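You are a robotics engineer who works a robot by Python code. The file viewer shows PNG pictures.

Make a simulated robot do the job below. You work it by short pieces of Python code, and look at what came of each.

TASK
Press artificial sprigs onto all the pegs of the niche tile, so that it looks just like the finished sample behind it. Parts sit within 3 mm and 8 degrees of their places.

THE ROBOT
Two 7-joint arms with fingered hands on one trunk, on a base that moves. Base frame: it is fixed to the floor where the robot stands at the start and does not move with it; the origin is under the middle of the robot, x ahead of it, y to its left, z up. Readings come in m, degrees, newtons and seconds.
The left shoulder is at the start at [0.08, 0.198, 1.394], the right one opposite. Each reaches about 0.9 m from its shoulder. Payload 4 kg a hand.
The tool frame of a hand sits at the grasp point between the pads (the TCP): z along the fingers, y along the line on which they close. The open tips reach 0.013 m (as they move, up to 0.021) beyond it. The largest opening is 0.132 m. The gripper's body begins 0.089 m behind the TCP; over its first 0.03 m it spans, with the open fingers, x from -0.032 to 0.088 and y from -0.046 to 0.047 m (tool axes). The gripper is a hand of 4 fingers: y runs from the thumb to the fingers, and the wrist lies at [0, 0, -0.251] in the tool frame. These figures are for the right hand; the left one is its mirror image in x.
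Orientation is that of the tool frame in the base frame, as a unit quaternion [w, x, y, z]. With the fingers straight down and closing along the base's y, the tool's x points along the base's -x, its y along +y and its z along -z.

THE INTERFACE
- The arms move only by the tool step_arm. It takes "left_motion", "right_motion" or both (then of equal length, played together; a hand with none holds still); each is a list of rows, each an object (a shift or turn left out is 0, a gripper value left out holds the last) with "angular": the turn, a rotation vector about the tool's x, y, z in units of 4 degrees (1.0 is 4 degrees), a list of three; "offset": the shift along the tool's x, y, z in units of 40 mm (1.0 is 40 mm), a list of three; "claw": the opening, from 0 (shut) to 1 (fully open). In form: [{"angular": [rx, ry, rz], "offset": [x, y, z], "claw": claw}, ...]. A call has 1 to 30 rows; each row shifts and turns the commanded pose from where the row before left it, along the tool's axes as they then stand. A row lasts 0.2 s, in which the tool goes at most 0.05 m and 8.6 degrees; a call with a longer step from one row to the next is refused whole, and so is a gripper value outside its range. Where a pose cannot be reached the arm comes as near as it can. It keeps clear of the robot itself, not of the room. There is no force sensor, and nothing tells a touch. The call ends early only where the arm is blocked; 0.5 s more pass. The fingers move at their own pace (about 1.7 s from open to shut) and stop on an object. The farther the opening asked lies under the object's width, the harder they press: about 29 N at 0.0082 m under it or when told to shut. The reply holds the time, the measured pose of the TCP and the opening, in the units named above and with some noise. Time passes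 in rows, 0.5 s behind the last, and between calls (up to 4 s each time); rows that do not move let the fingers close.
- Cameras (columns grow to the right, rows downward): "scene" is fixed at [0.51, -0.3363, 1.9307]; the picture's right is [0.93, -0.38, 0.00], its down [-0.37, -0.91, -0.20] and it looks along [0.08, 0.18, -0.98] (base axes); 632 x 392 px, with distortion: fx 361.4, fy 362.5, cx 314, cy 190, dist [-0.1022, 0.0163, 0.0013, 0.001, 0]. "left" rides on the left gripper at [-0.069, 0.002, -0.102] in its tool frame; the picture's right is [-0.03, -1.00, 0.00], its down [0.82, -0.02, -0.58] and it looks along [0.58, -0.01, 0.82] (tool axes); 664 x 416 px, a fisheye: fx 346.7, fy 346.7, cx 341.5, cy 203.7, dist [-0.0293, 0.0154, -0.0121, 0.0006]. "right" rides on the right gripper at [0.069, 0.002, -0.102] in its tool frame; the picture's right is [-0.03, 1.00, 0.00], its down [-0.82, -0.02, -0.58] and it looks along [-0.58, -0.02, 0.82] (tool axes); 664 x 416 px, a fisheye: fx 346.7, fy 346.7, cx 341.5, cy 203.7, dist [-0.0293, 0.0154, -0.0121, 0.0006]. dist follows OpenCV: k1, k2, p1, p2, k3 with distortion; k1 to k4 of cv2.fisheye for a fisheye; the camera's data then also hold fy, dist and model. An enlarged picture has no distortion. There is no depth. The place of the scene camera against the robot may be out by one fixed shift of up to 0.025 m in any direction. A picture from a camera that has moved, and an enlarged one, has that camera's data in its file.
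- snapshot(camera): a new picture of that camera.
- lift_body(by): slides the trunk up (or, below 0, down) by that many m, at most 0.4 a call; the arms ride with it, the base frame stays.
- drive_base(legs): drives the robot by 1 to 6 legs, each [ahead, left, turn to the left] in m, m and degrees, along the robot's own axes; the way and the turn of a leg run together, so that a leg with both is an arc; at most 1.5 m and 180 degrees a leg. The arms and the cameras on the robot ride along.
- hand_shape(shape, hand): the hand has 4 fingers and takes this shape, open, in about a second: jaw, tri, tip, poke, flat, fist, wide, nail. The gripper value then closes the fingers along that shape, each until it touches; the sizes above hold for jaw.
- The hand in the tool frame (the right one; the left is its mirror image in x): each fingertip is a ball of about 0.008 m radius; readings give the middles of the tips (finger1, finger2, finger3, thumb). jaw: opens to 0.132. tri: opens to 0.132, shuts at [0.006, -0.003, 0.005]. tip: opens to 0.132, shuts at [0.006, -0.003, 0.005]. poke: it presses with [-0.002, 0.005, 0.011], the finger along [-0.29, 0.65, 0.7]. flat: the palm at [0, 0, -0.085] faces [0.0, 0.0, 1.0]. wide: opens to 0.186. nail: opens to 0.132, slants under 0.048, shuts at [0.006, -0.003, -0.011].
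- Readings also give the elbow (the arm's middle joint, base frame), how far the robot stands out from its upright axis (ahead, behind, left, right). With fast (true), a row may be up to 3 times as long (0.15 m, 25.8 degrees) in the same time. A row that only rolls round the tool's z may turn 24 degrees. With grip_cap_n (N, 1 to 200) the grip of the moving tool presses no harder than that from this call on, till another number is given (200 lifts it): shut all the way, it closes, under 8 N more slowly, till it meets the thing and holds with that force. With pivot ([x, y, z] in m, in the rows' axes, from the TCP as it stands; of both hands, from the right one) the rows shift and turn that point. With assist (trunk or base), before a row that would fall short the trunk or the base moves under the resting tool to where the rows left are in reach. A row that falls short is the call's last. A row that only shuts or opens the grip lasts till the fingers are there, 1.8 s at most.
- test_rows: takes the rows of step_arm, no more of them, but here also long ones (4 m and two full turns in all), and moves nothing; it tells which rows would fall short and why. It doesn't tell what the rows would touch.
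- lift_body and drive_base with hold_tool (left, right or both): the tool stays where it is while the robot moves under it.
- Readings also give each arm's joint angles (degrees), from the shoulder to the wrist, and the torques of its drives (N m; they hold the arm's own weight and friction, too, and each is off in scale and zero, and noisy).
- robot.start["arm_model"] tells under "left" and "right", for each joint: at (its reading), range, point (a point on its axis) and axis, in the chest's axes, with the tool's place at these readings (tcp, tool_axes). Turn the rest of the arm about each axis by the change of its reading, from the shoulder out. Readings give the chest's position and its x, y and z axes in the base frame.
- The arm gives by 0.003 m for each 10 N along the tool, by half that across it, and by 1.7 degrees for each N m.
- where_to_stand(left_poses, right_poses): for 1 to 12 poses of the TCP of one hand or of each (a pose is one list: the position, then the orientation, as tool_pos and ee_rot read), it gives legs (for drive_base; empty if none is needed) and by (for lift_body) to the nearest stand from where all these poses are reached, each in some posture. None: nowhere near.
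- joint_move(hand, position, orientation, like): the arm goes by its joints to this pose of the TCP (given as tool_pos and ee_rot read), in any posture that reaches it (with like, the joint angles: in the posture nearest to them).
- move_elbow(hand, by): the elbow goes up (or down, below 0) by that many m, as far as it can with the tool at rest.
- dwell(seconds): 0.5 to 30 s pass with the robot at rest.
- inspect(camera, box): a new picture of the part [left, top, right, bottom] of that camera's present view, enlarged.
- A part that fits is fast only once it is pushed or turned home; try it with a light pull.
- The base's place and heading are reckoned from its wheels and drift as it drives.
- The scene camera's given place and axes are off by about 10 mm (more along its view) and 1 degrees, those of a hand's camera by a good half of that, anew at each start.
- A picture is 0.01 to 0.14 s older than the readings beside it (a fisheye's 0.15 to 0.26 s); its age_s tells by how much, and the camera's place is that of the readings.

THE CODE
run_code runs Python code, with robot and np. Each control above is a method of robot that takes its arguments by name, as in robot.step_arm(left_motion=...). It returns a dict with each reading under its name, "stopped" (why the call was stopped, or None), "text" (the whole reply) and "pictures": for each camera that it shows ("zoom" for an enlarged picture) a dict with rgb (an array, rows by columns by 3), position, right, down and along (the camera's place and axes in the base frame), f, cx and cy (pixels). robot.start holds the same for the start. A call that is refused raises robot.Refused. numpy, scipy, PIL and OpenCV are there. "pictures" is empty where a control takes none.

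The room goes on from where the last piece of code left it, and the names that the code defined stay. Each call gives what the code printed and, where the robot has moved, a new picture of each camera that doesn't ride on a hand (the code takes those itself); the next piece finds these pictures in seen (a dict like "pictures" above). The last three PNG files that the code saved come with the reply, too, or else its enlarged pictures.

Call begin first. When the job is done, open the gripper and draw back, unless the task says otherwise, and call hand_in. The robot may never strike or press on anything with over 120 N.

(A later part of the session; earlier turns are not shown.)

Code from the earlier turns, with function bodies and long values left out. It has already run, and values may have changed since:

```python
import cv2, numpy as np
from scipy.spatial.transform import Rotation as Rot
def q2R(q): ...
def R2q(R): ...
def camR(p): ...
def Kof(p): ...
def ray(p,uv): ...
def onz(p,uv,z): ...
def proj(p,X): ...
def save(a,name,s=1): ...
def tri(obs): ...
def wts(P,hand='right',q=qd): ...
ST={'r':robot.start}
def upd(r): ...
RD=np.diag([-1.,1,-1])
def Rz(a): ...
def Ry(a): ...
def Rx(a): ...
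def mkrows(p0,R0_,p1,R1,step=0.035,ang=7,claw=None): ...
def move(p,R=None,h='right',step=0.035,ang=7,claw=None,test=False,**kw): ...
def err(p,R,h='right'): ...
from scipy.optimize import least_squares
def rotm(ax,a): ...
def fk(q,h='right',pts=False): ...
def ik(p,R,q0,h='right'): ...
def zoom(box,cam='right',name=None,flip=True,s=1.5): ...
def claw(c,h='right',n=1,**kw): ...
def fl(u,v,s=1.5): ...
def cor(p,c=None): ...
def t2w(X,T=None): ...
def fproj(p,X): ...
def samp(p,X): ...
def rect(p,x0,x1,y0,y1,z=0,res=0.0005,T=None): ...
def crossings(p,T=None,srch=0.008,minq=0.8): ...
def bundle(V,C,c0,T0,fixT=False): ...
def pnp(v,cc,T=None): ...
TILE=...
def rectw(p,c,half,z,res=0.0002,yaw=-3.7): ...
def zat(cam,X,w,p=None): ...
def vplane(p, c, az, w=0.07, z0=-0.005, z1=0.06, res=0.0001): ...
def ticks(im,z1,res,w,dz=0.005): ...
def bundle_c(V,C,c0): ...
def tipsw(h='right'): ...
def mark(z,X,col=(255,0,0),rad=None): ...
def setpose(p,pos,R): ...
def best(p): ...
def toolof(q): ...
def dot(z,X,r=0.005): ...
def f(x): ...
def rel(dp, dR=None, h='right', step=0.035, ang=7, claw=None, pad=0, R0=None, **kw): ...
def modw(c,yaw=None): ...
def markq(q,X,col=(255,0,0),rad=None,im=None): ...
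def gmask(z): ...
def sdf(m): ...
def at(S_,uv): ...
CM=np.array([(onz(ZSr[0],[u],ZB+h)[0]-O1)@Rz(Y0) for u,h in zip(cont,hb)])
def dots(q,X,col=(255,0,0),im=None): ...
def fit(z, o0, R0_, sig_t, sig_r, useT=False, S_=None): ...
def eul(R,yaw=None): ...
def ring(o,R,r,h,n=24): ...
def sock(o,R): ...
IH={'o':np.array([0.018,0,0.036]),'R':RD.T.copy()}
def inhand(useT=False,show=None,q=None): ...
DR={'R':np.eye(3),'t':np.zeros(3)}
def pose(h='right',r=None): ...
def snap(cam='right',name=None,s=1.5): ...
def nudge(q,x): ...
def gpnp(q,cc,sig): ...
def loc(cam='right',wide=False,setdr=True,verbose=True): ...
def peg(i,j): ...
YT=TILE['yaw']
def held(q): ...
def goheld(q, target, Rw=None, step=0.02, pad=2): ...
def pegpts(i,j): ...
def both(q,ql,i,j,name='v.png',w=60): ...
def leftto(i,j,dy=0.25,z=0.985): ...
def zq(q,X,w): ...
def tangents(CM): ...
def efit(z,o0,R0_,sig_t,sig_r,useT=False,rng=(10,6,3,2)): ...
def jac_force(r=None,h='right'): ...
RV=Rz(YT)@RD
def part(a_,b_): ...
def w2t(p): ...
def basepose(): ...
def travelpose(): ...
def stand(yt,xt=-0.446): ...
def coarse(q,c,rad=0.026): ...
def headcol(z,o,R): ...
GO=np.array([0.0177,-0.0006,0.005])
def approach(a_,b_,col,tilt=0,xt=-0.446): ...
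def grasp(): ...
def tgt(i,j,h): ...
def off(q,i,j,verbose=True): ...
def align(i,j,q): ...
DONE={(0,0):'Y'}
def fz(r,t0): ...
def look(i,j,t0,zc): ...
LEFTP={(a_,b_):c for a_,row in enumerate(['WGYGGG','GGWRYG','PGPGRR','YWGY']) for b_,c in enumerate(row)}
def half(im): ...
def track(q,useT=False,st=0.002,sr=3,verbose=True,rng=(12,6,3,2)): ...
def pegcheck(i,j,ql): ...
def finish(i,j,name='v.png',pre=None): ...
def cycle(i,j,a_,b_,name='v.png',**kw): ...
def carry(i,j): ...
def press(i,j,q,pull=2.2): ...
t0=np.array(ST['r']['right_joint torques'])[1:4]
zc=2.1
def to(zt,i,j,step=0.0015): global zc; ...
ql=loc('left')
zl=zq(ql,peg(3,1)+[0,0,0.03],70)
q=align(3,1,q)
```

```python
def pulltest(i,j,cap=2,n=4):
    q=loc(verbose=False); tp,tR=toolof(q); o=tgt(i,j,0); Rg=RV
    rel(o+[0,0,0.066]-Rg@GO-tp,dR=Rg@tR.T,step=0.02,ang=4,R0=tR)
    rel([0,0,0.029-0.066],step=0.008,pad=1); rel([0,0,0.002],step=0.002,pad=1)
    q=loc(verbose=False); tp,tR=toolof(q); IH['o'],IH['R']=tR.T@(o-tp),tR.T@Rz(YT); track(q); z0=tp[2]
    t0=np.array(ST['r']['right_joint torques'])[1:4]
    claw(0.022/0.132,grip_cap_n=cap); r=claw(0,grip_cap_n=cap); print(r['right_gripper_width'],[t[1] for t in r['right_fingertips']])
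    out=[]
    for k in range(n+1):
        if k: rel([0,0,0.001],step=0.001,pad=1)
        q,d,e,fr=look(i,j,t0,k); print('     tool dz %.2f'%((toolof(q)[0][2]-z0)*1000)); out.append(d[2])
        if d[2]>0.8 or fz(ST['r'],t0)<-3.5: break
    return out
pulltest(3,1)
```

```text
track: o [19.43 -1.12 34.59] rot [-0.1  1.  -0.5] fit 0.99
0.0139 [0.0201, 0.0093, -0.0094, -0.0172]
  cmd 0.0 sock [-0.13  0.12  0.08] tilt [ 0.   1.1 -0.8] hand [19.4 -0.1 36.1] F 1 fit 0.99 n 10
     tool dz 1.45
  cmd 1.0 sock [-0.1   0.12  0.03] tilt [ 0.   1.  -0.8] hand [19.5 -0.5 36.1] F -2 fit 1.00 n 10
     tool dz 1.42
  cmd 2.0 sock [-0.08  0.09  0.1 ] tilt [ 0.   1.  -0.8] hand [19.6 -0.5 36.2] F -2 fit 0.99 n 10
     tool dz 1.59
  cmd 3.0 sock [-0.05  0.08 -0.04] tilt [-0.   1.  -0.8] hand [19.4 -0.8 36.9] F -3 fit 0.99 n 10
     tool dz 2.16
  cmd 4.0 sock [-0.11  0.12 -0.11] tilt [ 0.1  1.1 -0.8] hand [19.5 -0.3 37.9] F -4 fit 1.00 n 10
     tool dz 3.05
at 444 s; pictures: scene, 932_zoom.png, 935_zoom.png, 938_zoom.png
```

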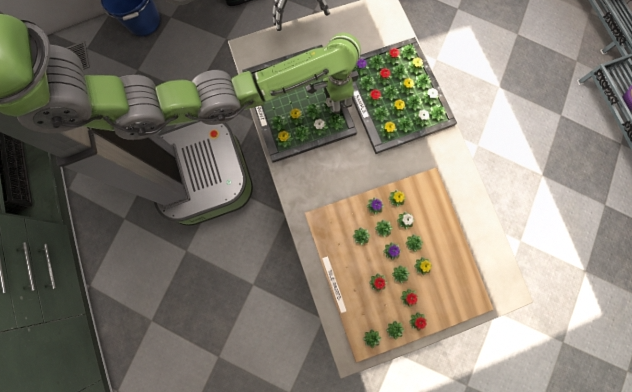

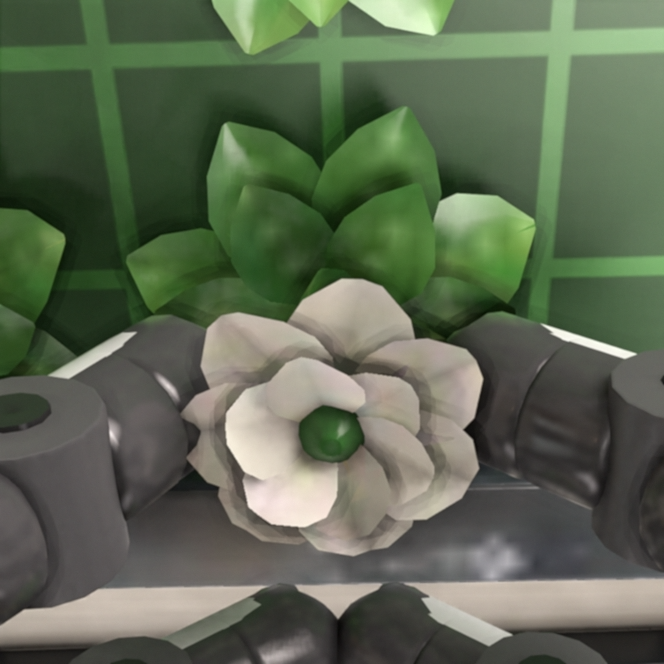

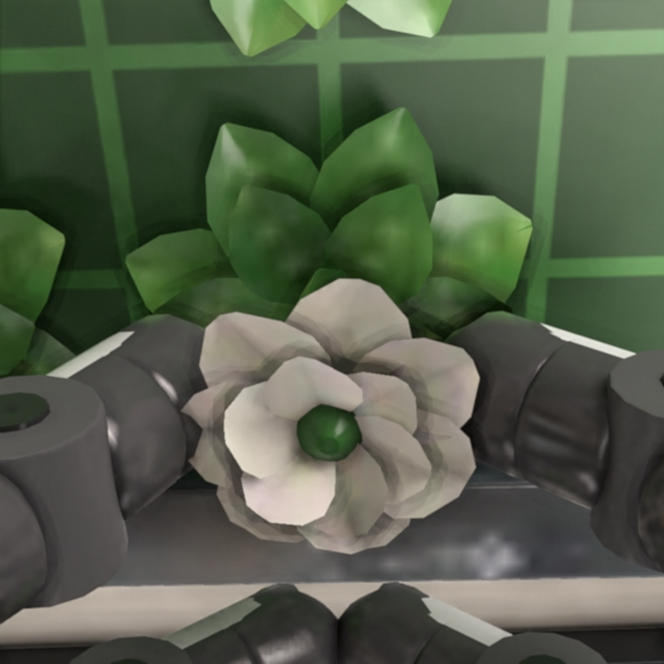

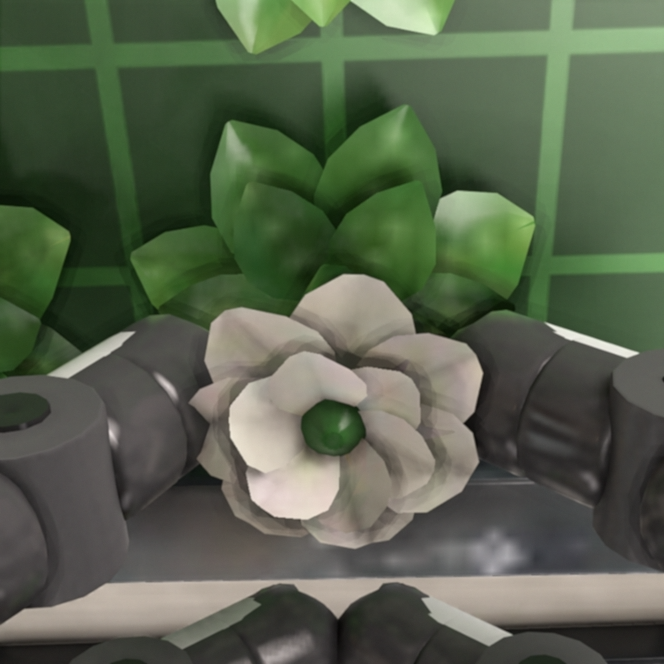

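```python
rel([0,0,-0.002],step=0.002); claw(0.029/0.132,grip_cap_n=6); rel([0,0,0.02],step=0.007); rel([0,0,0.03],step=0.015,pad=1)
def press(i,j,q):
    zc=off(q,i,j,False)[2]; t0=np.array(ST['r']['right_joint torques'])[1:4]
    def to(zt,step=0.0015):
        nonlocal zc
        rel([0,0,(zt-zc)/1000],step=step,pad=1); zc=zt; return look(i,j,t0,zc)
    def fail(m): both(q,loc('left'),i,j,w=50); raise RuntimeError(m)
    for zt in (7.5,4.0):
        if zt>zc-1: continue
        q,d,e,fr=to(zt)
        if d[2]>zt+2.5 or np.abs(e[:2]).max()>6 or np.hypot(*d[:2])>1.6 or fr<0.5: fail('socket not entering')
    q,d,e,fr=to(-6.0)
    if d[2]>0.7:
        q,d,e,fr=to(-8.0)
        if d[2]>0.7: fail('not home')
    rel([0,0,(-1.0-zc)/1000],step=0.002,pad=1)
    # light pull with a weak pinch
    claw(0.025/0.132,grip_cap_n=6); r=claw(0,grip_cap_n=2); zc=0
    q,d,e,fr=look(i,j,t0,zc); h0=IH['o'][2]; ok=False
    for zt in (2,3,4,5,6):
        q,d2,e,fr=to(zt,0.001)
        if d2[2]>max(d[2],0)+0.8: fail('came off in the pull')
        if IH['o'][2]-h0>0.0012 or (zt>=4 and fz(ST['r'],t0)<-4): ok=True; break
    if not ok: fail('pull not conclusive')
    r=claw(0.029/0.132,grip_cap_n=6)
    rel([0,0,0.018],step=0.006); rel(Rz(YT)@[-0.015,0,0.03],step=0.015,pad=2)
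    q=loc(verbose=False); z=zq(q,peg(i,j)+[0,0,0.022],150); o,R,m,fr=efit(z,tgt(i,j,0),Rz(YT),[.002]*3,[4]*3)
    print('placed',(i,j),(Rz(-YT)@(o-tgt(i,j,0))*1000).round(2),eul(R,YT).round(1),'fit %.2f n %d'%(fr,q['n']))
    ql=loc('left',verbose=False); zl=zq(ql,peg(i,j)+[0,0,0.02],50)
    DONE[(i,j)]=headcol(z,o,R)[0]
    return np.hstack([dots(z,o+CM@R.T)[::-1,::-1],dots(zl,sock(peg(i,j),np.eye(3)))[::-1,::-1]])
cycle(0,2,1,3,'v1.png'); print(DONE,LEFTP)
```

```text
=== peg (0, 2) R from (1, 3)
base [-0.444 -0.298] -0.1 chest 1.3818
found R [151.  16.  30.] score 2.00 shift [-1.5 -2.5  0.3] rot [-0.   0.6  0.1] res 0.25 1.00
  pinch off [1.21 0.7  2.99] fit 0.99
  pinch off [-1.03 -0.3   0.27] fit 1.00
  pinch off [-0.34 -0.2  -0.19] fit 1.00
  track: o [17.4  -0.89 39.28] rot [-0.5  1.2 -1.4] fit 0.99
  width 0.0152 0.011 [0.0181, 0.0169, 0.005] [0.0194, -0.016, 0.0057]
  track: o [17.34 -0.83 37.77] rot [-0.2  1.6 -2. ] fit 0.99
  track: o [17.   -1.04 37.41] rot [-0.4  1.2 -1.8] fit 0.99
  height over board 14.6 0.0113
base [-0.452  0.309] 0.1 chest 1.3812
  track: o [16.94 -1.03 36.97] rot [ 0.1  1.4 -1.4] fit 0.96
right grid n 6 6 res 0.18 [ 5.2 -2.5  0.2] [0.03 0.02 0.96]
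  socket-peg mm [ 6.45 -2.35 84.74] tilt [-0.5  0.3  0.9]
right grid n 6 5 res 0.19 [-0.5  0.1  0.4] [ 0.04 -0.01  0.04]
  track: o [17.   -1.67 36.24] rot [-0.1  1.7 -1.2] fit 0.97
  socket-peg mm [-1.38  1.3  22.15] tilt [0.3 0.1 0.3]
  socket-peg mm [ 0.45  0.59 14.21] tilt [ 0.1 -0.5 -0.2]
  peg seen at dx 0.2 mm, contrast 65
  cmd 7.5 sock [-0.06 -0.41  7.9 ] tilt [-0.  -0.5 -0.2] hand [17.  -1.6 36.2] F 0 fit 0.98 n 9
  cmd 4.0 sock [-0.07 -0.39  4.02] tilt [ 0.1 -0.3 -0.1] hand [17.  -1.6 36.2] F -0 fit 0.98 n 8
  cmd -6.0 sock [-0.05 -0.07  0.25] tilt [-0.   0.7  0.6] hand [17.3 -1.8 35.7] F 9 fit 0.99 n 8
  cmd 0.0 sock [-0.03 -0.    0.08] tilt [-0.1  0.7  0.6] hand [16.9 -1.  35.1] F 1 fit 0.95 n 9
  cmd 2.0 sock [0.   0.01 0.29] tilt [-0.1  0.5  0.6] hand [16.8 -0.9 36.1] F -1 fit 0.97 n 8
  cmd 3.0 sock [ 0.   -0.01  0.23] tilt [-0.   0.6  0.6] hand [16.8 -1.  36.5] F -2 fit 0.97 n 7
placed (0, 2) [0.01 0.02 0.06] [0.  0.7 0.6] fit 1.00 n 10
{(0, 0): 'Y', (1, 0): 'G', (2, 0): 'W', (3, 0): 'G', (0, 1): 'G', (1, 1): 'Y', (2, 1): 'G', (3, 1): 'W', (0, 2): 'R'} {(0, 5): 'G', (1, 1): 'G', (1, 5): 'G', (2, 0): 'P', (2, 1): 'G', (2, 2): 'P', (2, 3): 'G', (2, 4): 'R', (2, 5): 'R', (3, 0): 'Y', (3, 1): 'W', (3, 2): 'G', (3, 3): 'Y'}
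at 487 s; pictures: scene, v1.png
```

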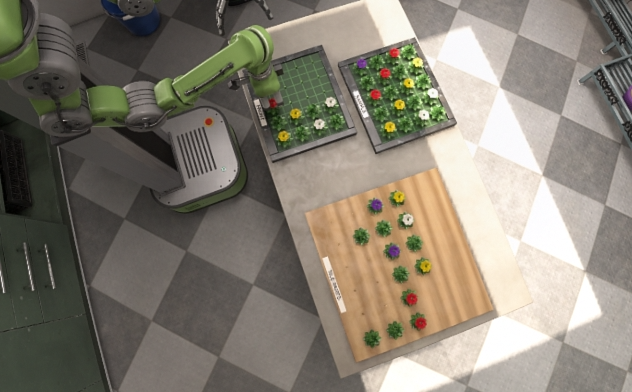

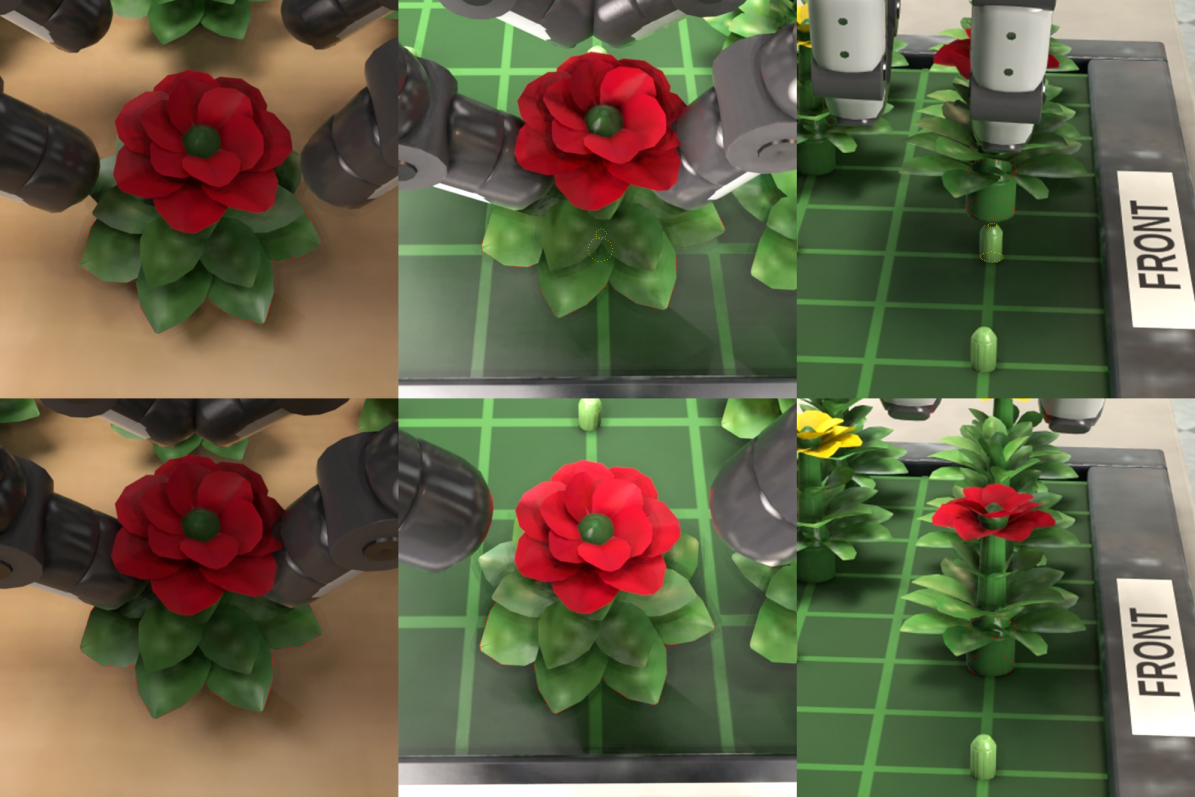

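```python
SEG=[]
for ax,nl,ns in ((0,7,9),(1,9,7)):      # ax: the coordinate that the line fixes
    for l in range(nl):
        for s_ in np.arange(-0.5,ns-0.4,0.25):
            if abs(s_-round(s_))<0.1: continue
            c=np.zeros(3); c[ax]=l*0.0275; c[1-ax]=s_*0.0275; SEG.append((ax,c))
def segs(q,srch=0.003):
    res=0.0003; n=15; m=int(round(srch/res)); g=np.arange(-n-m,n+m+1)*res; a_=np.arange(-n,n+1)*res
    tp=1/(1+np.exp((np.abs(a_)-0.0014)/0.0004)); tp=tp-tp.mean(); tp/=np.linalg.norm(tp)
    P=[]
    for ax,c in SEG:
        X=np.zeros((3,len(g),3))+c; X[:,:,ax]+=g; X[:,:,1-ax]+=np.array([-0.002,0,0.002])[:,None]; P.append(X)
    P=np.array(P); I=samp(q,t2w(P.reshape(-1,3))).reshape(P.shape); out=[]
    W=np.lib.stride_tricks.sliding_window_view(I[...,1],2*n+1,axis=2); W0=W-W.mean(-1,keepdims=True)
    N=(W0@tp)/(np.linalg.norm(W0,axis=-1)+1e-3); Nm=N.mean(1)
    for k,(ax,c) in enumerate(SEG):
        b=int(np.argmax(Nm[k]))
        if b in (0,2*m) or N[k,:,b].min()<0.93: continue
        w=I[k,:,b:b+2*n+1].mean(0); fl_,fr_,ce=w[:5].mean(0),w[-5:].mean(0),w[n-1:n+2].mean(0); bg=(fl_+fr_)/2
        if bg[1]<8 or ce[1]<1.15*bg[1] or abs(fl_[1]-fr_[1])>0.25*(ce[1]-bg[1]) or ce[1]<1.12*ce[0] or ce[1]<1.12*ce[2] or bg[1]<1.05*bg[0]: continue
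        s3=Nm[k,b-1:b+2]; d=(b-m+0.5*(s3[0]-s3[2])/(s3[0]-2*s3[1]+s3[2]))*res
        cc=c.copy(); cc[ax]+=d; out.append((ax,c,fproj(q,t2w(cc))[0],d))
    return out
def spnp(q0,ss,sig,x0):
    D=ray(q0,[a[2] for a in ss]); AX=np.array([a[0] for a in ss]); C_=np.array([a[1][a[0]] for a in ss]); Rt_=Rz(YT); ar=np.arange(len(ss))
    def rs(x):
        d=D@Rot.from_rotvec(x[3:]).as_matrix().T; o=q0['position']+x[:3]; L=(TILE['o'][2]-o[2])/d[:,2]
        X=(o+d*L[:,None]-TILE['o'])@Rt_; return (X[ar,AX]-C_)/L*346.7*np.sqrt(1-(d@Rt_)[ar,AX]**2)
    x=x0
    for fs in (1.5,0.35):
        def f(x):
            r=rs(x); return np.r_[np.sign(r)*fs*np.sqrt(np.log1p((r/fs)**2))/0.25,x/sig]
        x=least_squares(f,x,x_scale=[.001]*3+[.003]*3).x
    return x,np.abs(rs(x)),AX
def mode(v,w=0.0012):
    v=np.array(v); c=[np.exp(-0.5*((v-a)/w)**2).sum() for a in v]; a=v[np.argmax(c)]; return v[np.abs(v-a)<2*w].mean()
def loc(cam='right',wide=False,setdr=True,verbose=True):
    q0=best(snap(cam)); x=np.zeros(6); q0['n']=0
    sig=np.r_[[0.01 if wide else 0.0015]*2,0.0007,np.radians([0.09,0.09,1.0 if wide else 0.15])]
    for sr in ((0.012,0.004,0.002) if wide else (0.005,0.002)):
        ss=segs(nudge(q0,x),sr); d0=[a[3] for a in ss if a[0]==0]; d1=[a[3] for a in ss if a[0]==1]
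        if min(len(d0),len(d1))<2:
            print(cam,'grid: too few',len(d0),len(d1)); return q0
        if sr>0.0045: x[:3]-=Rz(YT)@[mode(d0),mode(d1),0]
        x,r,AX=spnp(q0,ss,sig,x)
    q=nudge(q0,x); ns=[int(((r<0.6)&(AX==k)).sum()) for k in (0,1)]; q['n']=min(ns); q['ss']=[a for a,rr in zip(ss,r) if rr<0.6]
    if verbose: print(cam,'grid n',len(ss),ns,'res %.2f'%np.median(r),(x[:3]*1000).round(1),np.degrees(x[3:]).round(2))
    if wide and setdr and q['n']>=3:
        Rd=Rz(np.degrees(x[5])); p0=q0['position']; td=p0+[x[0],x[1],0]-Rd@p0
        DR['R']=Rd@DR['R']; DR['t']=Rd@DR['t']+td
    return q
ims=[]
for cam in ('right','left'):
    q=loc(cam); qq=loc(cam,wide=True,setdr=False)
    q0=best(snap(cam)); cc=crossings(q0,srch=0.004); x,r=gpnp(q0,cc,np.r_[[0.0015]*2,0.0007,np.radians([0.09,0.09,0.15])]); print('crossings',len(cc),(x[:3]*1000).round(1),np.degrees(x[3:]).round(2))
    im=np.ascontiguousarray(q['rgb'].copy())
    for a_ in q['ss']: cv2.circle(im,(int(round(a_[2][0])),int(round(a_[2][1]))),1,(255,0,0) if a_[0] else (0,0,255),-1)
    ims.append(im[::-1,::-1])
save(np.vstack(ims),'v.png',1.5)
```

```text
right grid n 98 [46, 51] res 0.09 [-0.6 -0.6  0.7] [-0.01 -0.12 -0.04]
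right grid n 98 [46, 51] res 0.10 [-0.6 -0.6  0.7] [-0.01 -0.13 -0.04]
crossings 10 [-0.5 -0.6  0.9] [-0.04 -0.09 -0.04]
left grid n 93 [76, 16] res 0.06 [ 0.7 -0.1  0.2] [-0.02  0.01 -0.06]
left grid n 89 [72, 16] res 0.06 [ 0.8 -0.1  0.1] [-0.05  0.02 -0.07]
crossings 20 [ 0.7 -0.3  0.1] [-0.01 -0.04 -0.09]
at 487 s; pictures: v.png
```

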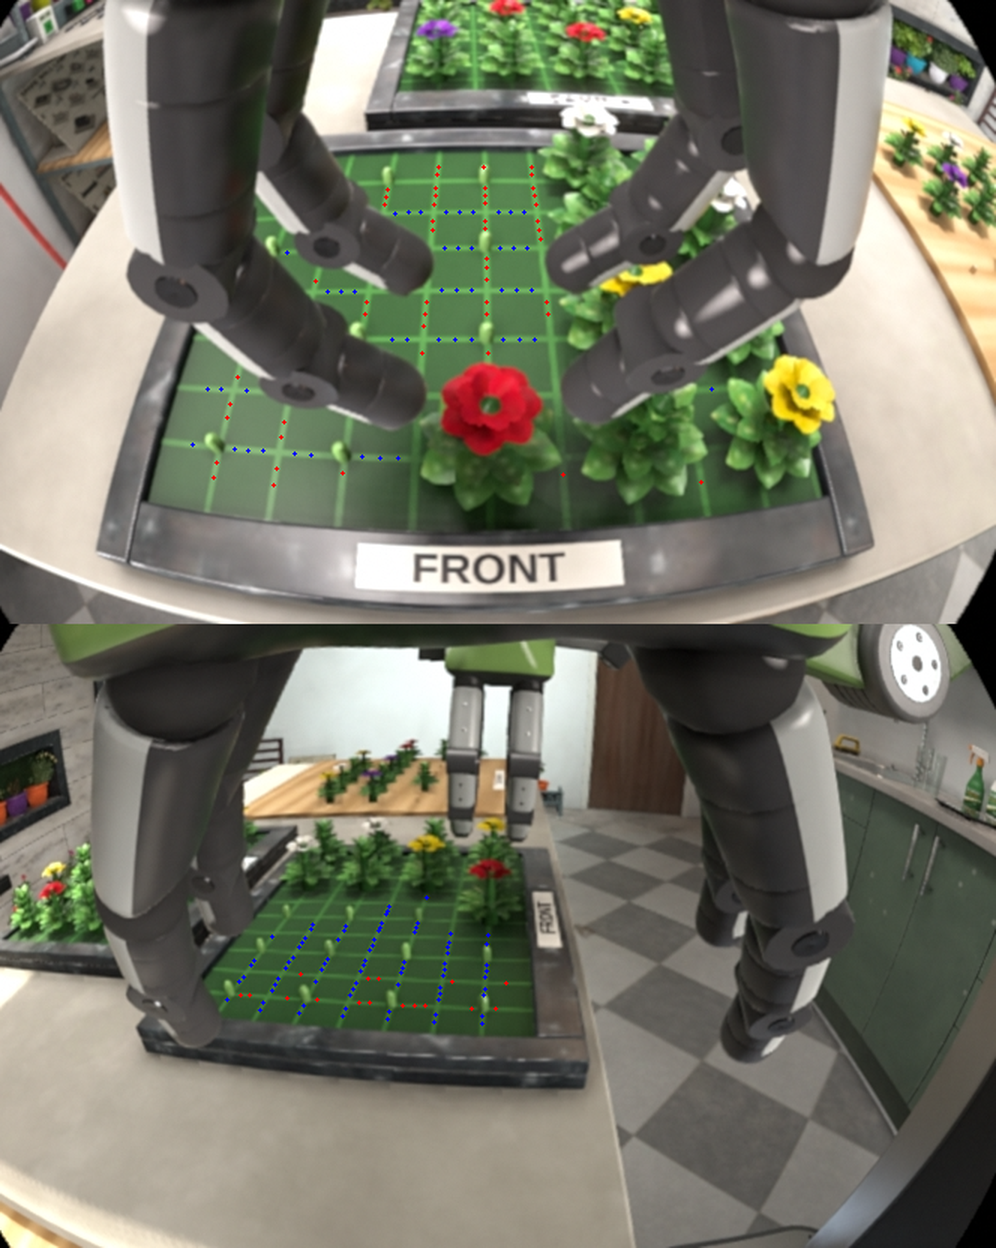

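```python
_claw=claw
def claw(c,h='right',n=1,**kw):
    r=_claw(c,h,n,**kw)
    if kw.get('grip_cap_n')==2: print('  weak pinch tips',[t[1] for t in r['right_fingertips']])
    return r
def finish(i,j,name='v.png',pre=None):
    q=carry(i,j); q=align(i,j,q); ql=loc('left',verbose=False); im2=both(q,ql,i,j,None,w=50)
    dx,ct=pegcheck(i,j,ql)
    if ct<35 or abs(dx)>(1.0 if ql['n']>=3 else 3): save(im2,'v.png'); raise RuntimeError('peg not where expected')
    im3=press(i,j,q)
    save(half(np.vstack([im2,im3]) if pre is None else np.vstack([np.hstack([pre[0],im2]),np.hstack([pre[1],im3])])),name)
cycle(1,2,0,5,'v1.png')
print(w2t(part(3,0)))
for ch in (1.38,1.34):
  for tl in (4,7,10):
    qq,e=ik(np.array([w2t(part(3,0))[0]+0.018+0.435,-0.196,0.897-ch]),Ry(-tl)@RD,np.array([0,-20,60,70,130,130,20.])); print(ch,tl,round(e,1),qq.round())
```

```text
=== peg (1, 2) G from (0, 5)
base [-0.441 -0.44 ] 0.3 chest 1.3815
found G [58. 94. 42.] score 1.98 shift [ 7.  -3.7  0.7] rot [-0.3  0.3 -0.2] res 0.24 1.00
  pinch off [0.26 2.26 1.44] fit 1.00
  pinch off [0.1  1.38 1.17] fit 1.00
  pinch off [-0.52 -0.42 -0.29] fit 1.00
  track: o [19.22 -0.88 39.59] rot [-1.1  0.4 -3.2] fit 1.00
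  width 0.0139 0.0111 [0.0183, 0.0165, 0.0051] [0.0179, -0.0156, 0.0053]
  track: o [19.08 -0.35 38.46] rot [ 0.5  0.1 -5.1] fit 1.00
  track: o [19.15 -0.63 38.66] rot [ 0.2  0.1 -5.1] fit 1.00
  height over board 12.8 0.0111
base [-0.45   0.296] -0.5 chest 1.3862
  track: o [19.35 -0.61 38.59] rot [ 0.2  0.7 -5.2] fit 0.97
right grid n 112 [54, 58] res 0.10 [-0.2  4.6 -0.2] [0.04 0.08 1.33]
  socket-peg mm [ 0.5   5.64 85.5 ] tilt [-0.1 -0.3  1.2]
right grid n 91 [46, 45] res 0.11 [-0.6  0.3  0.6] [ 0.05  0.05 -0.1 ]
  track: o [19.39 -0.4  38.2 ] rot [ 0.2  0.2 -5.4] fit 1.00
  socket-peg mm [-0.29  1.35 22.2 ] tilt [ 0.1 -0.2 -0.2]
  socket-peg mm [ 0.42 -1.13 12.36] tilt [0.1 0.1 0.3]
  socket-peg mm [ 0.48  0.18 12.14] tilt [ 0.1 -0.   0.3]
  peg seen at dx 0.3 mm, contrast 82
  cmd 7.5 sock [0.1  0.06 8.98] tilt [0.1 0.1 0.2] hand [19.5 -0.4 38.2] F 0 fit 0.99 n 42
  cmd 4.0 sock [ 0.   -0.16  5.66] tilt [0.2 0.1 0.2] hand [19.5 -0.4 38.2] F -0 fit 0.99 n 41
  cmd -6.0 sock [ 0.01  0.14 -0.04] tilt [0.1 0.6 0.2] hand [19.8 -0.2 37.5] F 7 fit 1.00 n 42
  weak pinch tips [0.0198, 0.0085, -0.0069, -0.017]
  cmd 0.0 sock [-0.04 -0.08 -0.  ] tilt [0.2 0.9 0.2] hand [19.7  0.6 38. ] F 0 fit 0.99 n 46
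  cmd 2.0 sock [-0.06  0.12  0.01] tilt [0.1 0.9 0.2] hand [19.2 -0.1 38.5] F -1 fit 0.99 n 44
  cmd 3.0 sock [-0.03  0.13 -0.01] tilt [0.2 0.8 0.2] hand [19.4 -0.  39. ] F -1 fit 1.00 n 43
  cmd 4.0 sock [ 0.    0.15 -0.01] tilt [0.2 0.7 0.2] hand [19.6 -0.1 40.1] F -1 fit 1.00 n 42
placed (1, 2) [-0.03  0.19 -0.04] [0.3 0.9 0.2] fit 1.00 n 55
[ 0.2539 -0.2894 -0.0071]
1.38 4 4.7 [ -0.  69. -12.  19. 156.  84.  66.]
1.38 7 0.0 [ -0.  58.  -1.  23. 154.  88.  64.]
1.38 10 0.0 [ -0.  48.   9.  29. 154.  90.  64.]
1.34 4 0.0 [ -0.  60.   1.  24. 150.  97.  60.]
1.34 7 0.0 [ -0.  50.  11.  29. 149. 100.  59.]
1.34 10 0.0 [ -0.  43.  16.  33. 149.  99.  59.]
at 527 s; pictures: scene, v1.png
```

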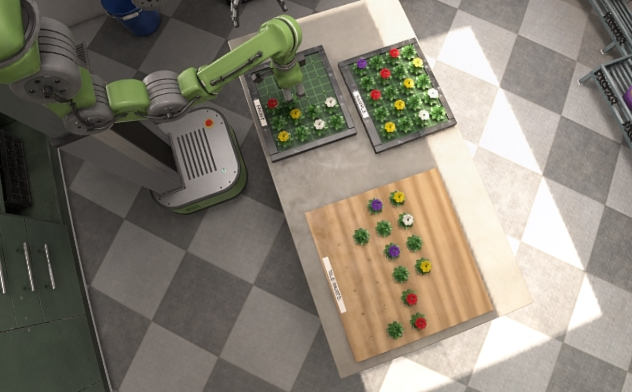

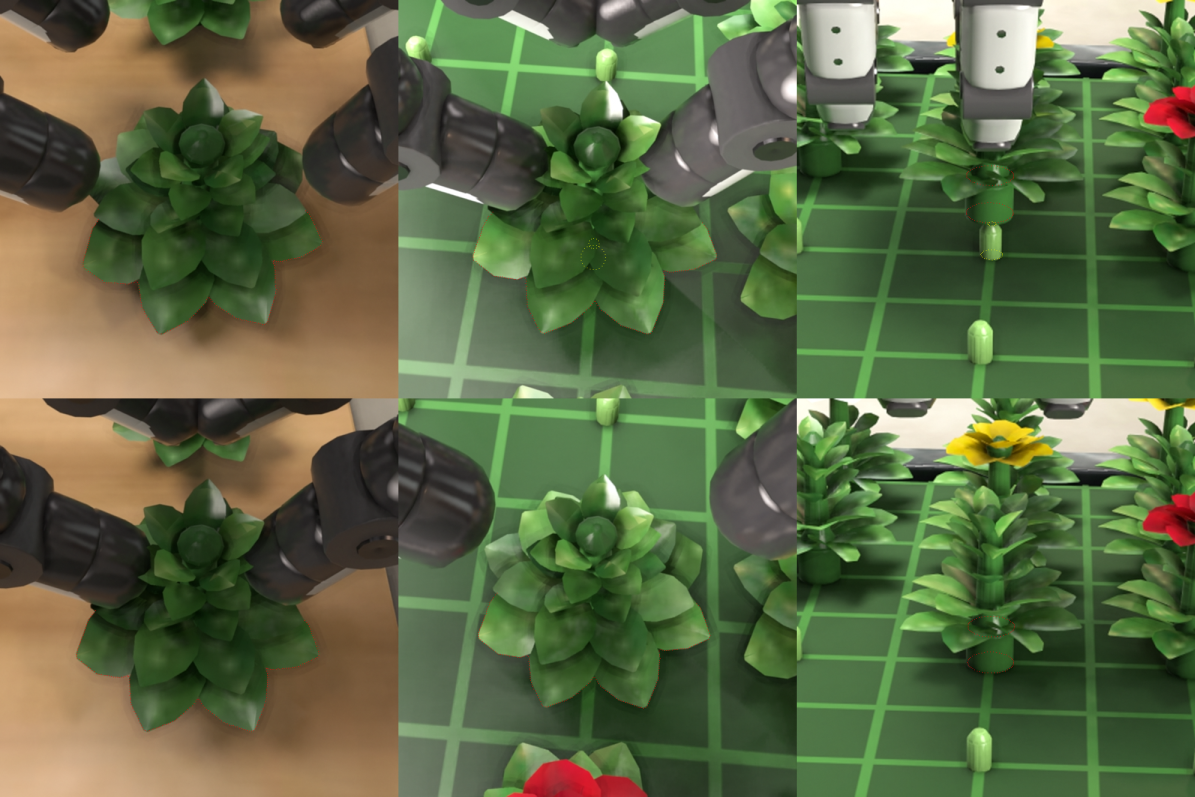

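```python
travelpose()
r=upd(robot.lift_body(by=-0.04,hold_tool='both')); print(r['chest position'],pose()[0],pose('left')[0],r['left_joint angles'],r['right_joint angles'])
ims=approach(3,0,'Y',tilt=9,xt=-0.437); save(np.hstack(ims),'v.png'); print(ST['r']['right_joint angles'],ST['r']['chest position'],pose('left')[0])
```

```text
[0.1721, 0.3492, 1.3705] [0.6318 0.1369 0.984 ] [0.6391 0.3915 0.9873] [-4.6, 12.9, 14.5, 96.5, 133.6, 164.5, -55.0] [-0.1, -9.0, 64.8, 59.2, 116.1, 152.5, 21.3]
base [-0.435 -0.087] -0.4 chest 1.3713
found Y [202. 171.  14.] score 1.89 shift [ 1.4  9.  -0.3] rot [-0.2  0.4  0.1] res 0.24 1.00
  pinch off [-1.19 -0.64  0.62] fit 1.00
  pinch off [-0.27 -0.22  0.22] fit 1.00
[-0.8, 44.4, 10.0, 36.6, 149.9, 98.1, 60.5] [0.1081, -0.0351, 1.3721] [ 0.6319 -0.0069  0.9861]
at 540 s; pictures: scene, v.png
```

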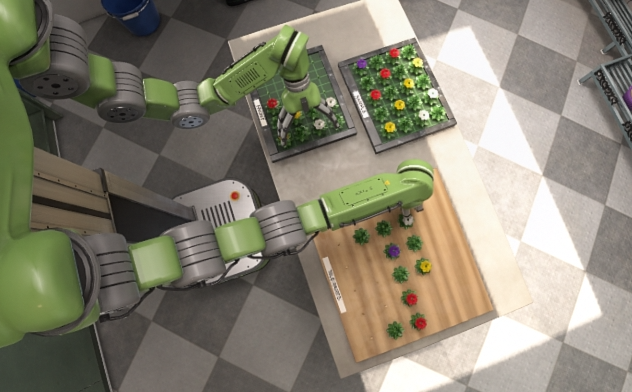

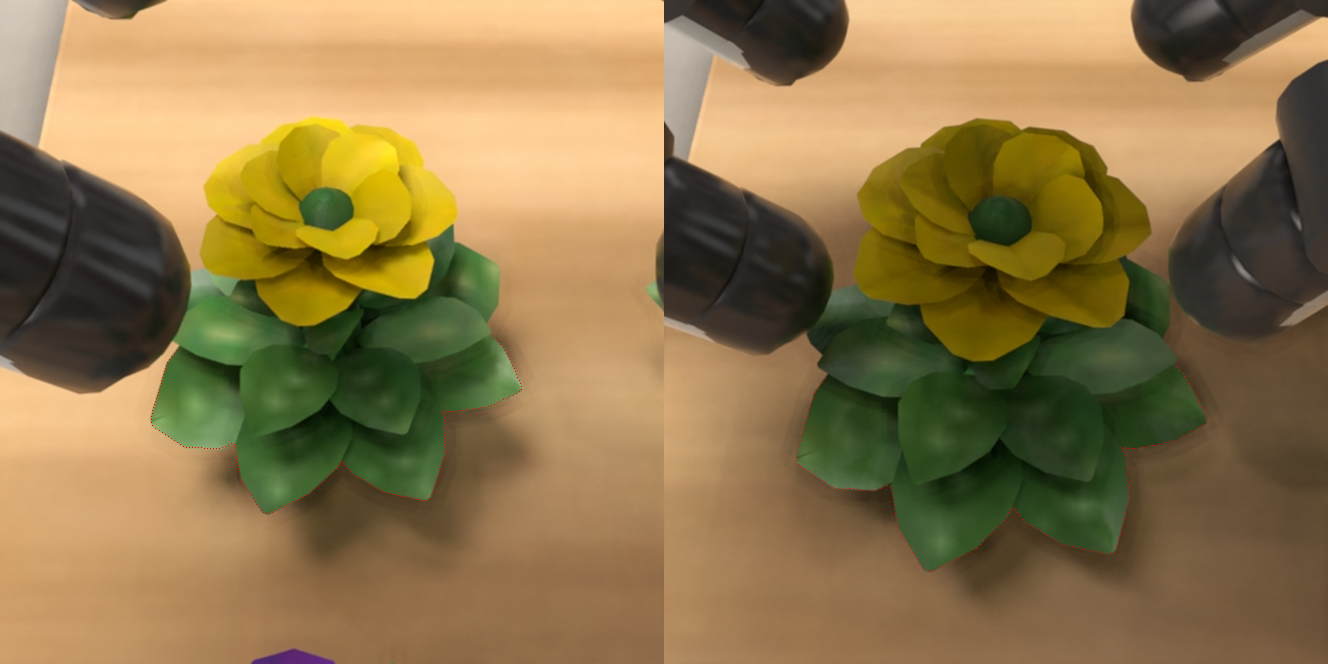

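```python
def carry(i,j):
    rel([0,0,0.055],step=0.012); p,R=pose(); dx=min(0,i*0.055+0.018-w2t(p)[0])
    rel(Rz(YT)@[dx,0,1.0-p[2]],dR=RV@R.T,step=0.025,ang=4)
    y0=basepose()[0][1]; stand(j*0.055)
    DR['t']=DR['t']+[0,0.014*(basepose()[0][1]-y0),0]   # the usual drift of a trip
    leftto(i,j)
    q=best(snap('right')); z,fr=track(q,False,0.003,5,rng=(16,6,3,2))
    if fr<0.6: save(dots(z,held(q)[0]+CM@held(q)[1].T)[::-1,::-1],'v.png'); raise RuntimeError('sprig lost on the way')
    goheld(q,tgt(i,j,0.085),Rz(YT),step=0.025)
    q=loc(wide=True)
    if q['n']<3: raise RuntimeError('no grid')
    return q
del LEFTP[(3,0)]; g=grasp(); finish(2,2,'v1.png',[ims[1],g]); print(ST['r']['left_joint angles'],ST['r']['chest position'])
```

```text
track: o [21.92 -1.13 37.36] rot [ 1.  12.1  1. ] fit 1.00
  width 0.0198 0.015 [0.018, 0.0156, 0.0051] [0.0182, -0.015, 0.0047]
  track: o [21.89 -1.29 37.13] rot [ 0.2 12.9  1.6] fit 1.00
  track: o [21.63 -1.79 37.17] rot [-0.6 12.9  1.9] fit 1.00
  height over board 14.1 0.0145
base [-0.445  0.309] -0.3 chest 1.372
  track: o [21.63 -1.79 37.17] rot [-0.6 12.9  1.9] fit 0.32
Traceback (most recent call last):
  File "code57", line 14, in <module>
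    del LEFTP[(3,0)]; g=grasp(); finish(2,2,'v1.png',[ims[1],g]); print(ST['r']['left_joint angles'],ST['r']['chest position'])
                                 ~~~~~~^^^^^^^^^^^^^^^^^^^^^^^^^
  File "code55", line 8, in finish
    q=carry(i,j); q=align(i,j,q); ql=loc('left',verbose=False); im2=both(q,ql,i,j,None,w=50)
  File "code57", line 9, in carry
    if fr<0.6: save(dots(z,held(q)[0]+CM@held(q)[1].T)[::-1,::-1],'v.png'); raise RuntimeError('sprig lost on the way')
                                                                            ^^^^^^^^^^^^^^^^^^^^^^^^^^^^^^^^^^^^^^^^^^^
RuntimeError: sprig lost on the way
at 551 s; pictures: scene, v.png
```

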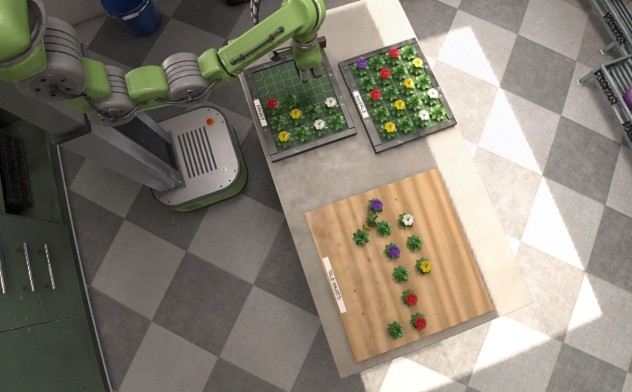

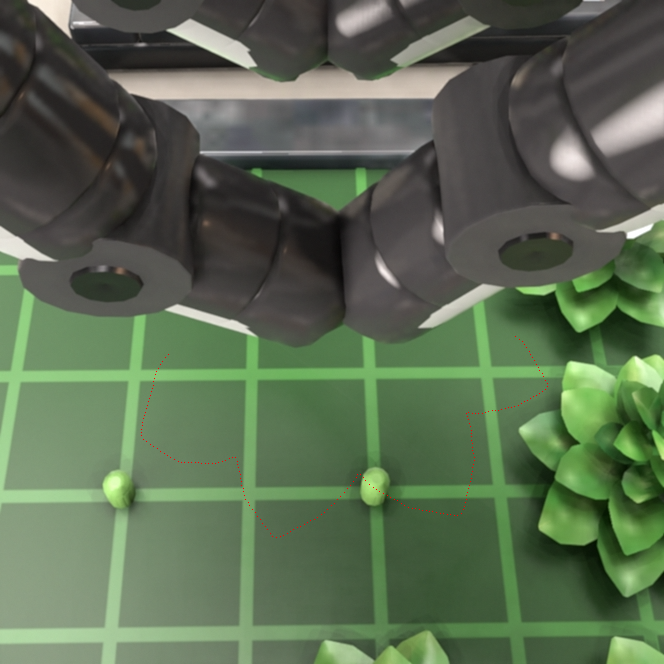

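```python
z=robot.inspect(camera='scene',box=[338,190,404,256])['pictures']['zoom']; save(z['rgb'],'v1.png',2)
travelpose(); claw(0.05/0.132,grip_cap_n=15); stand(w2t(part(2,1))[1]+0.03)
c=part(1.5,0.5); move(c+Rz(YT)@[-0.03,0,0.12],RV); upd(robot.dwell(seconds=0.5))
q=best(snap('right','r.png')); z=zq(q,c+[0,0,0.015],260); save(z['rgb'][::-1,::-1],'v2.png',1.5)
```

```text
base [-0.447 -0.118] -0.1 chest 1.3725
at 556 s; pictures: scene, v1.png, r.png, v2.png
```

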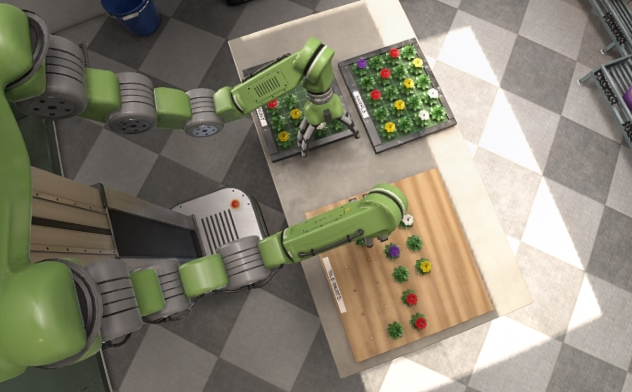

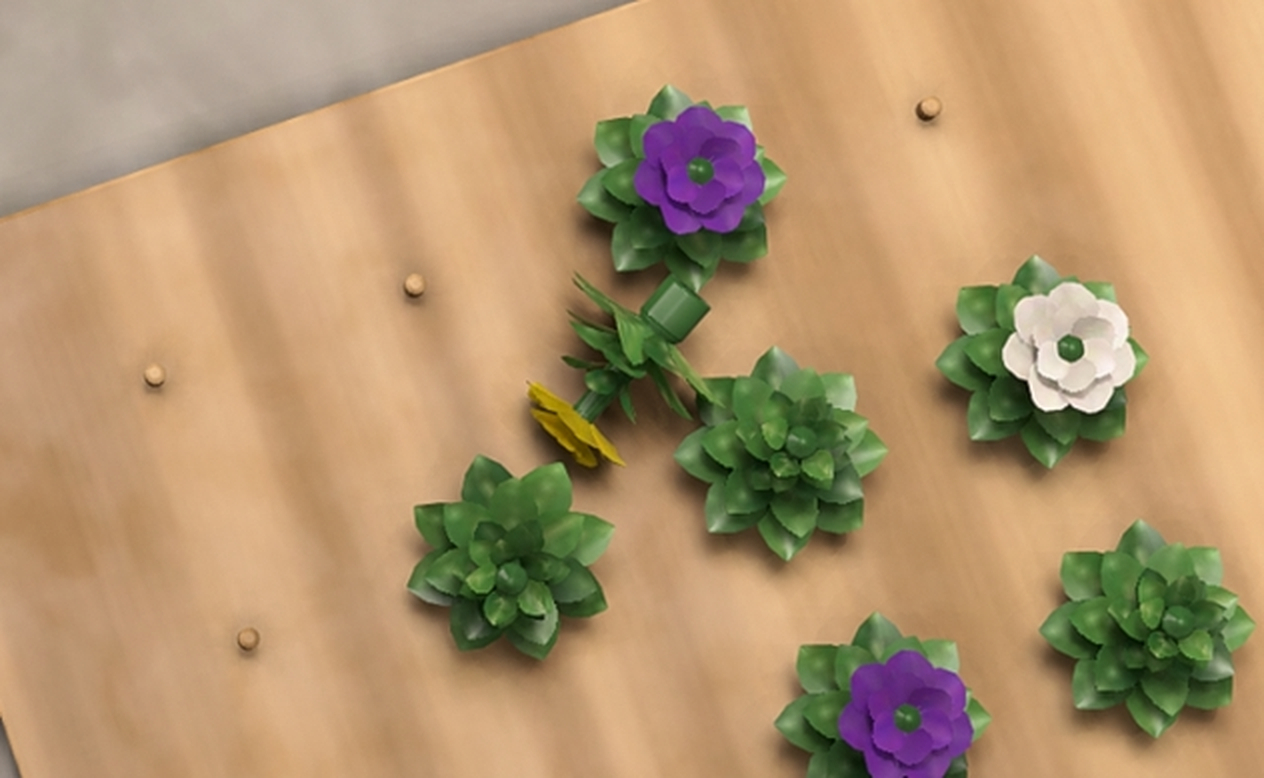

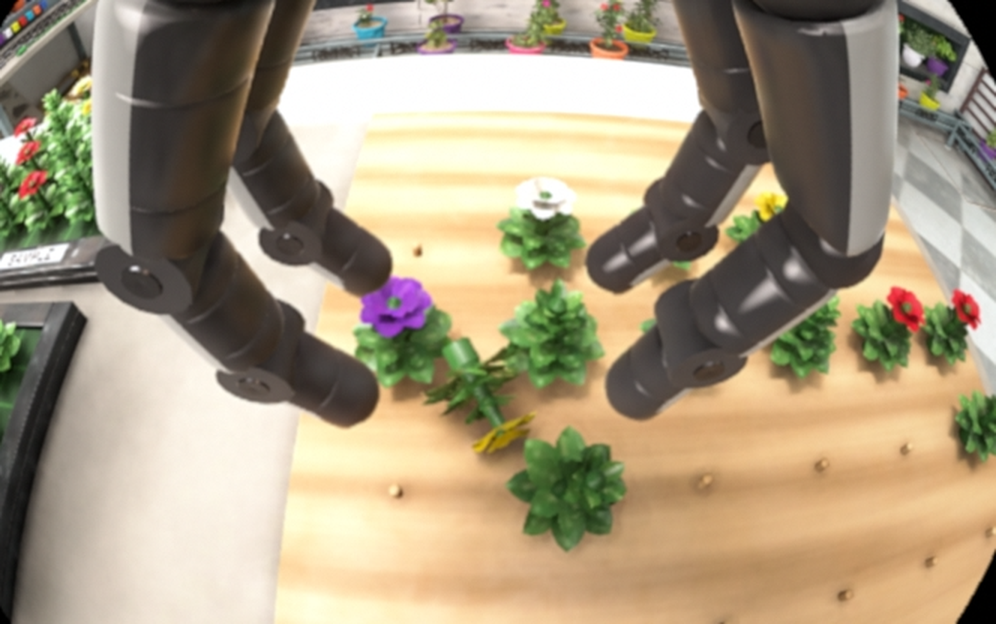

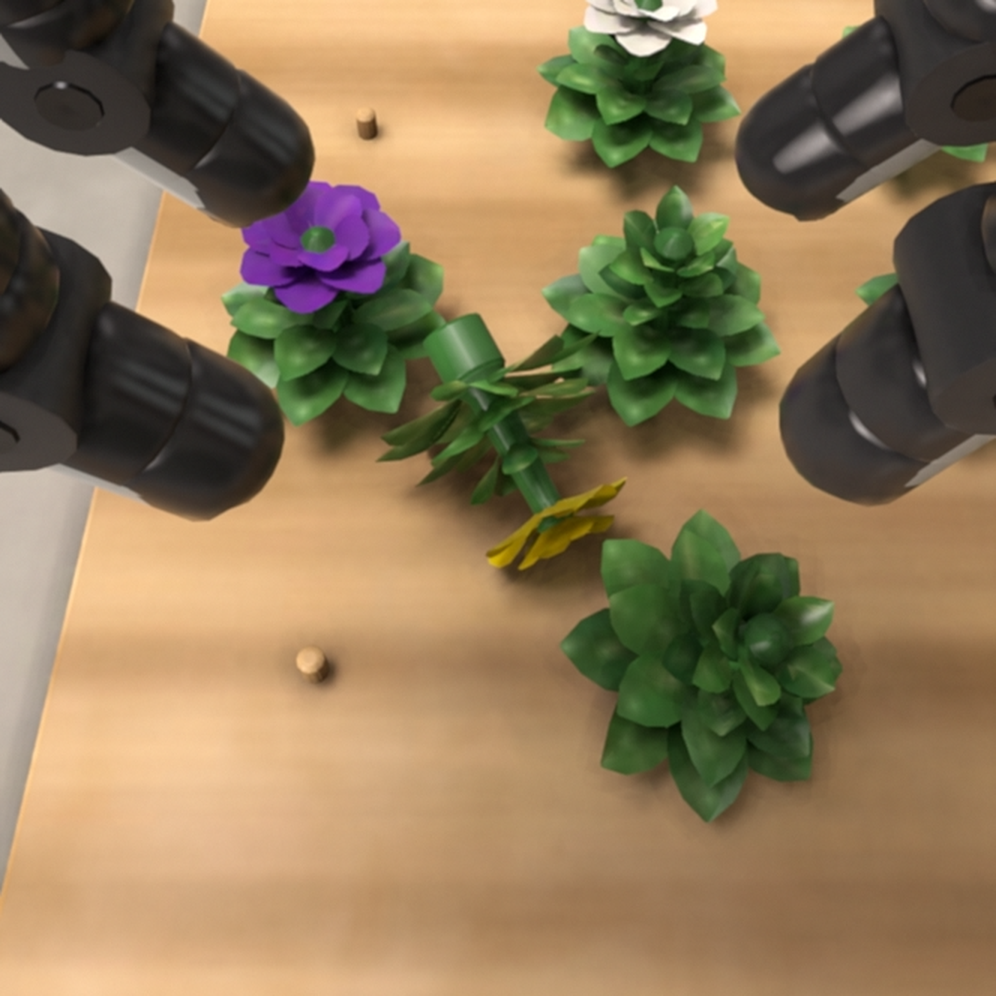

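```python
VY=[q]
cg=part(1,1)
move(cg+Rz(YT)@[-0.05,0,0.085],RV); upd(robot.dwell(seconds=0.5)); q=best(snap('right')); za=zq(q,cg+[0.01,0,0.02],200)
Rs=Rz(YT)@Ry(-22)@RD
t=move(cg+Rz(YT)@[-0.075,0.015,0.045],Rs,test=True); print(t)
move(cg+Rz(YT)@[-0.075,0.015,0.045],Rs); upd(robot.dwell(seconds=0.5)); q=best(snap('right')); zb=zq(q,part(1.3,0.7)+[0,0,0.02],220)
save(za['rgb'][::-1,::-1],'v1.png',1.5); save(zb['rgb'][::-1,::-1],'v2.png',1.5)
ql=best(snap('left')); zl=zq(ql,part(1.3,0.7)+[0,0,0.02],110); save(zl['rgb'][::-1,::-1],'v3.png',1.5)
```

```text
every row is in reach
right fingertips at the last pose, as now bent (base frame): [[0.509, -0.345, 0.893], [0.542, -0.352, 0.906], [0.528, -0.416, 0.906], [0.495, -0.409, 0.893]]
at 560 s; pictures: scene, v1.png, v2.png, v3.png
```

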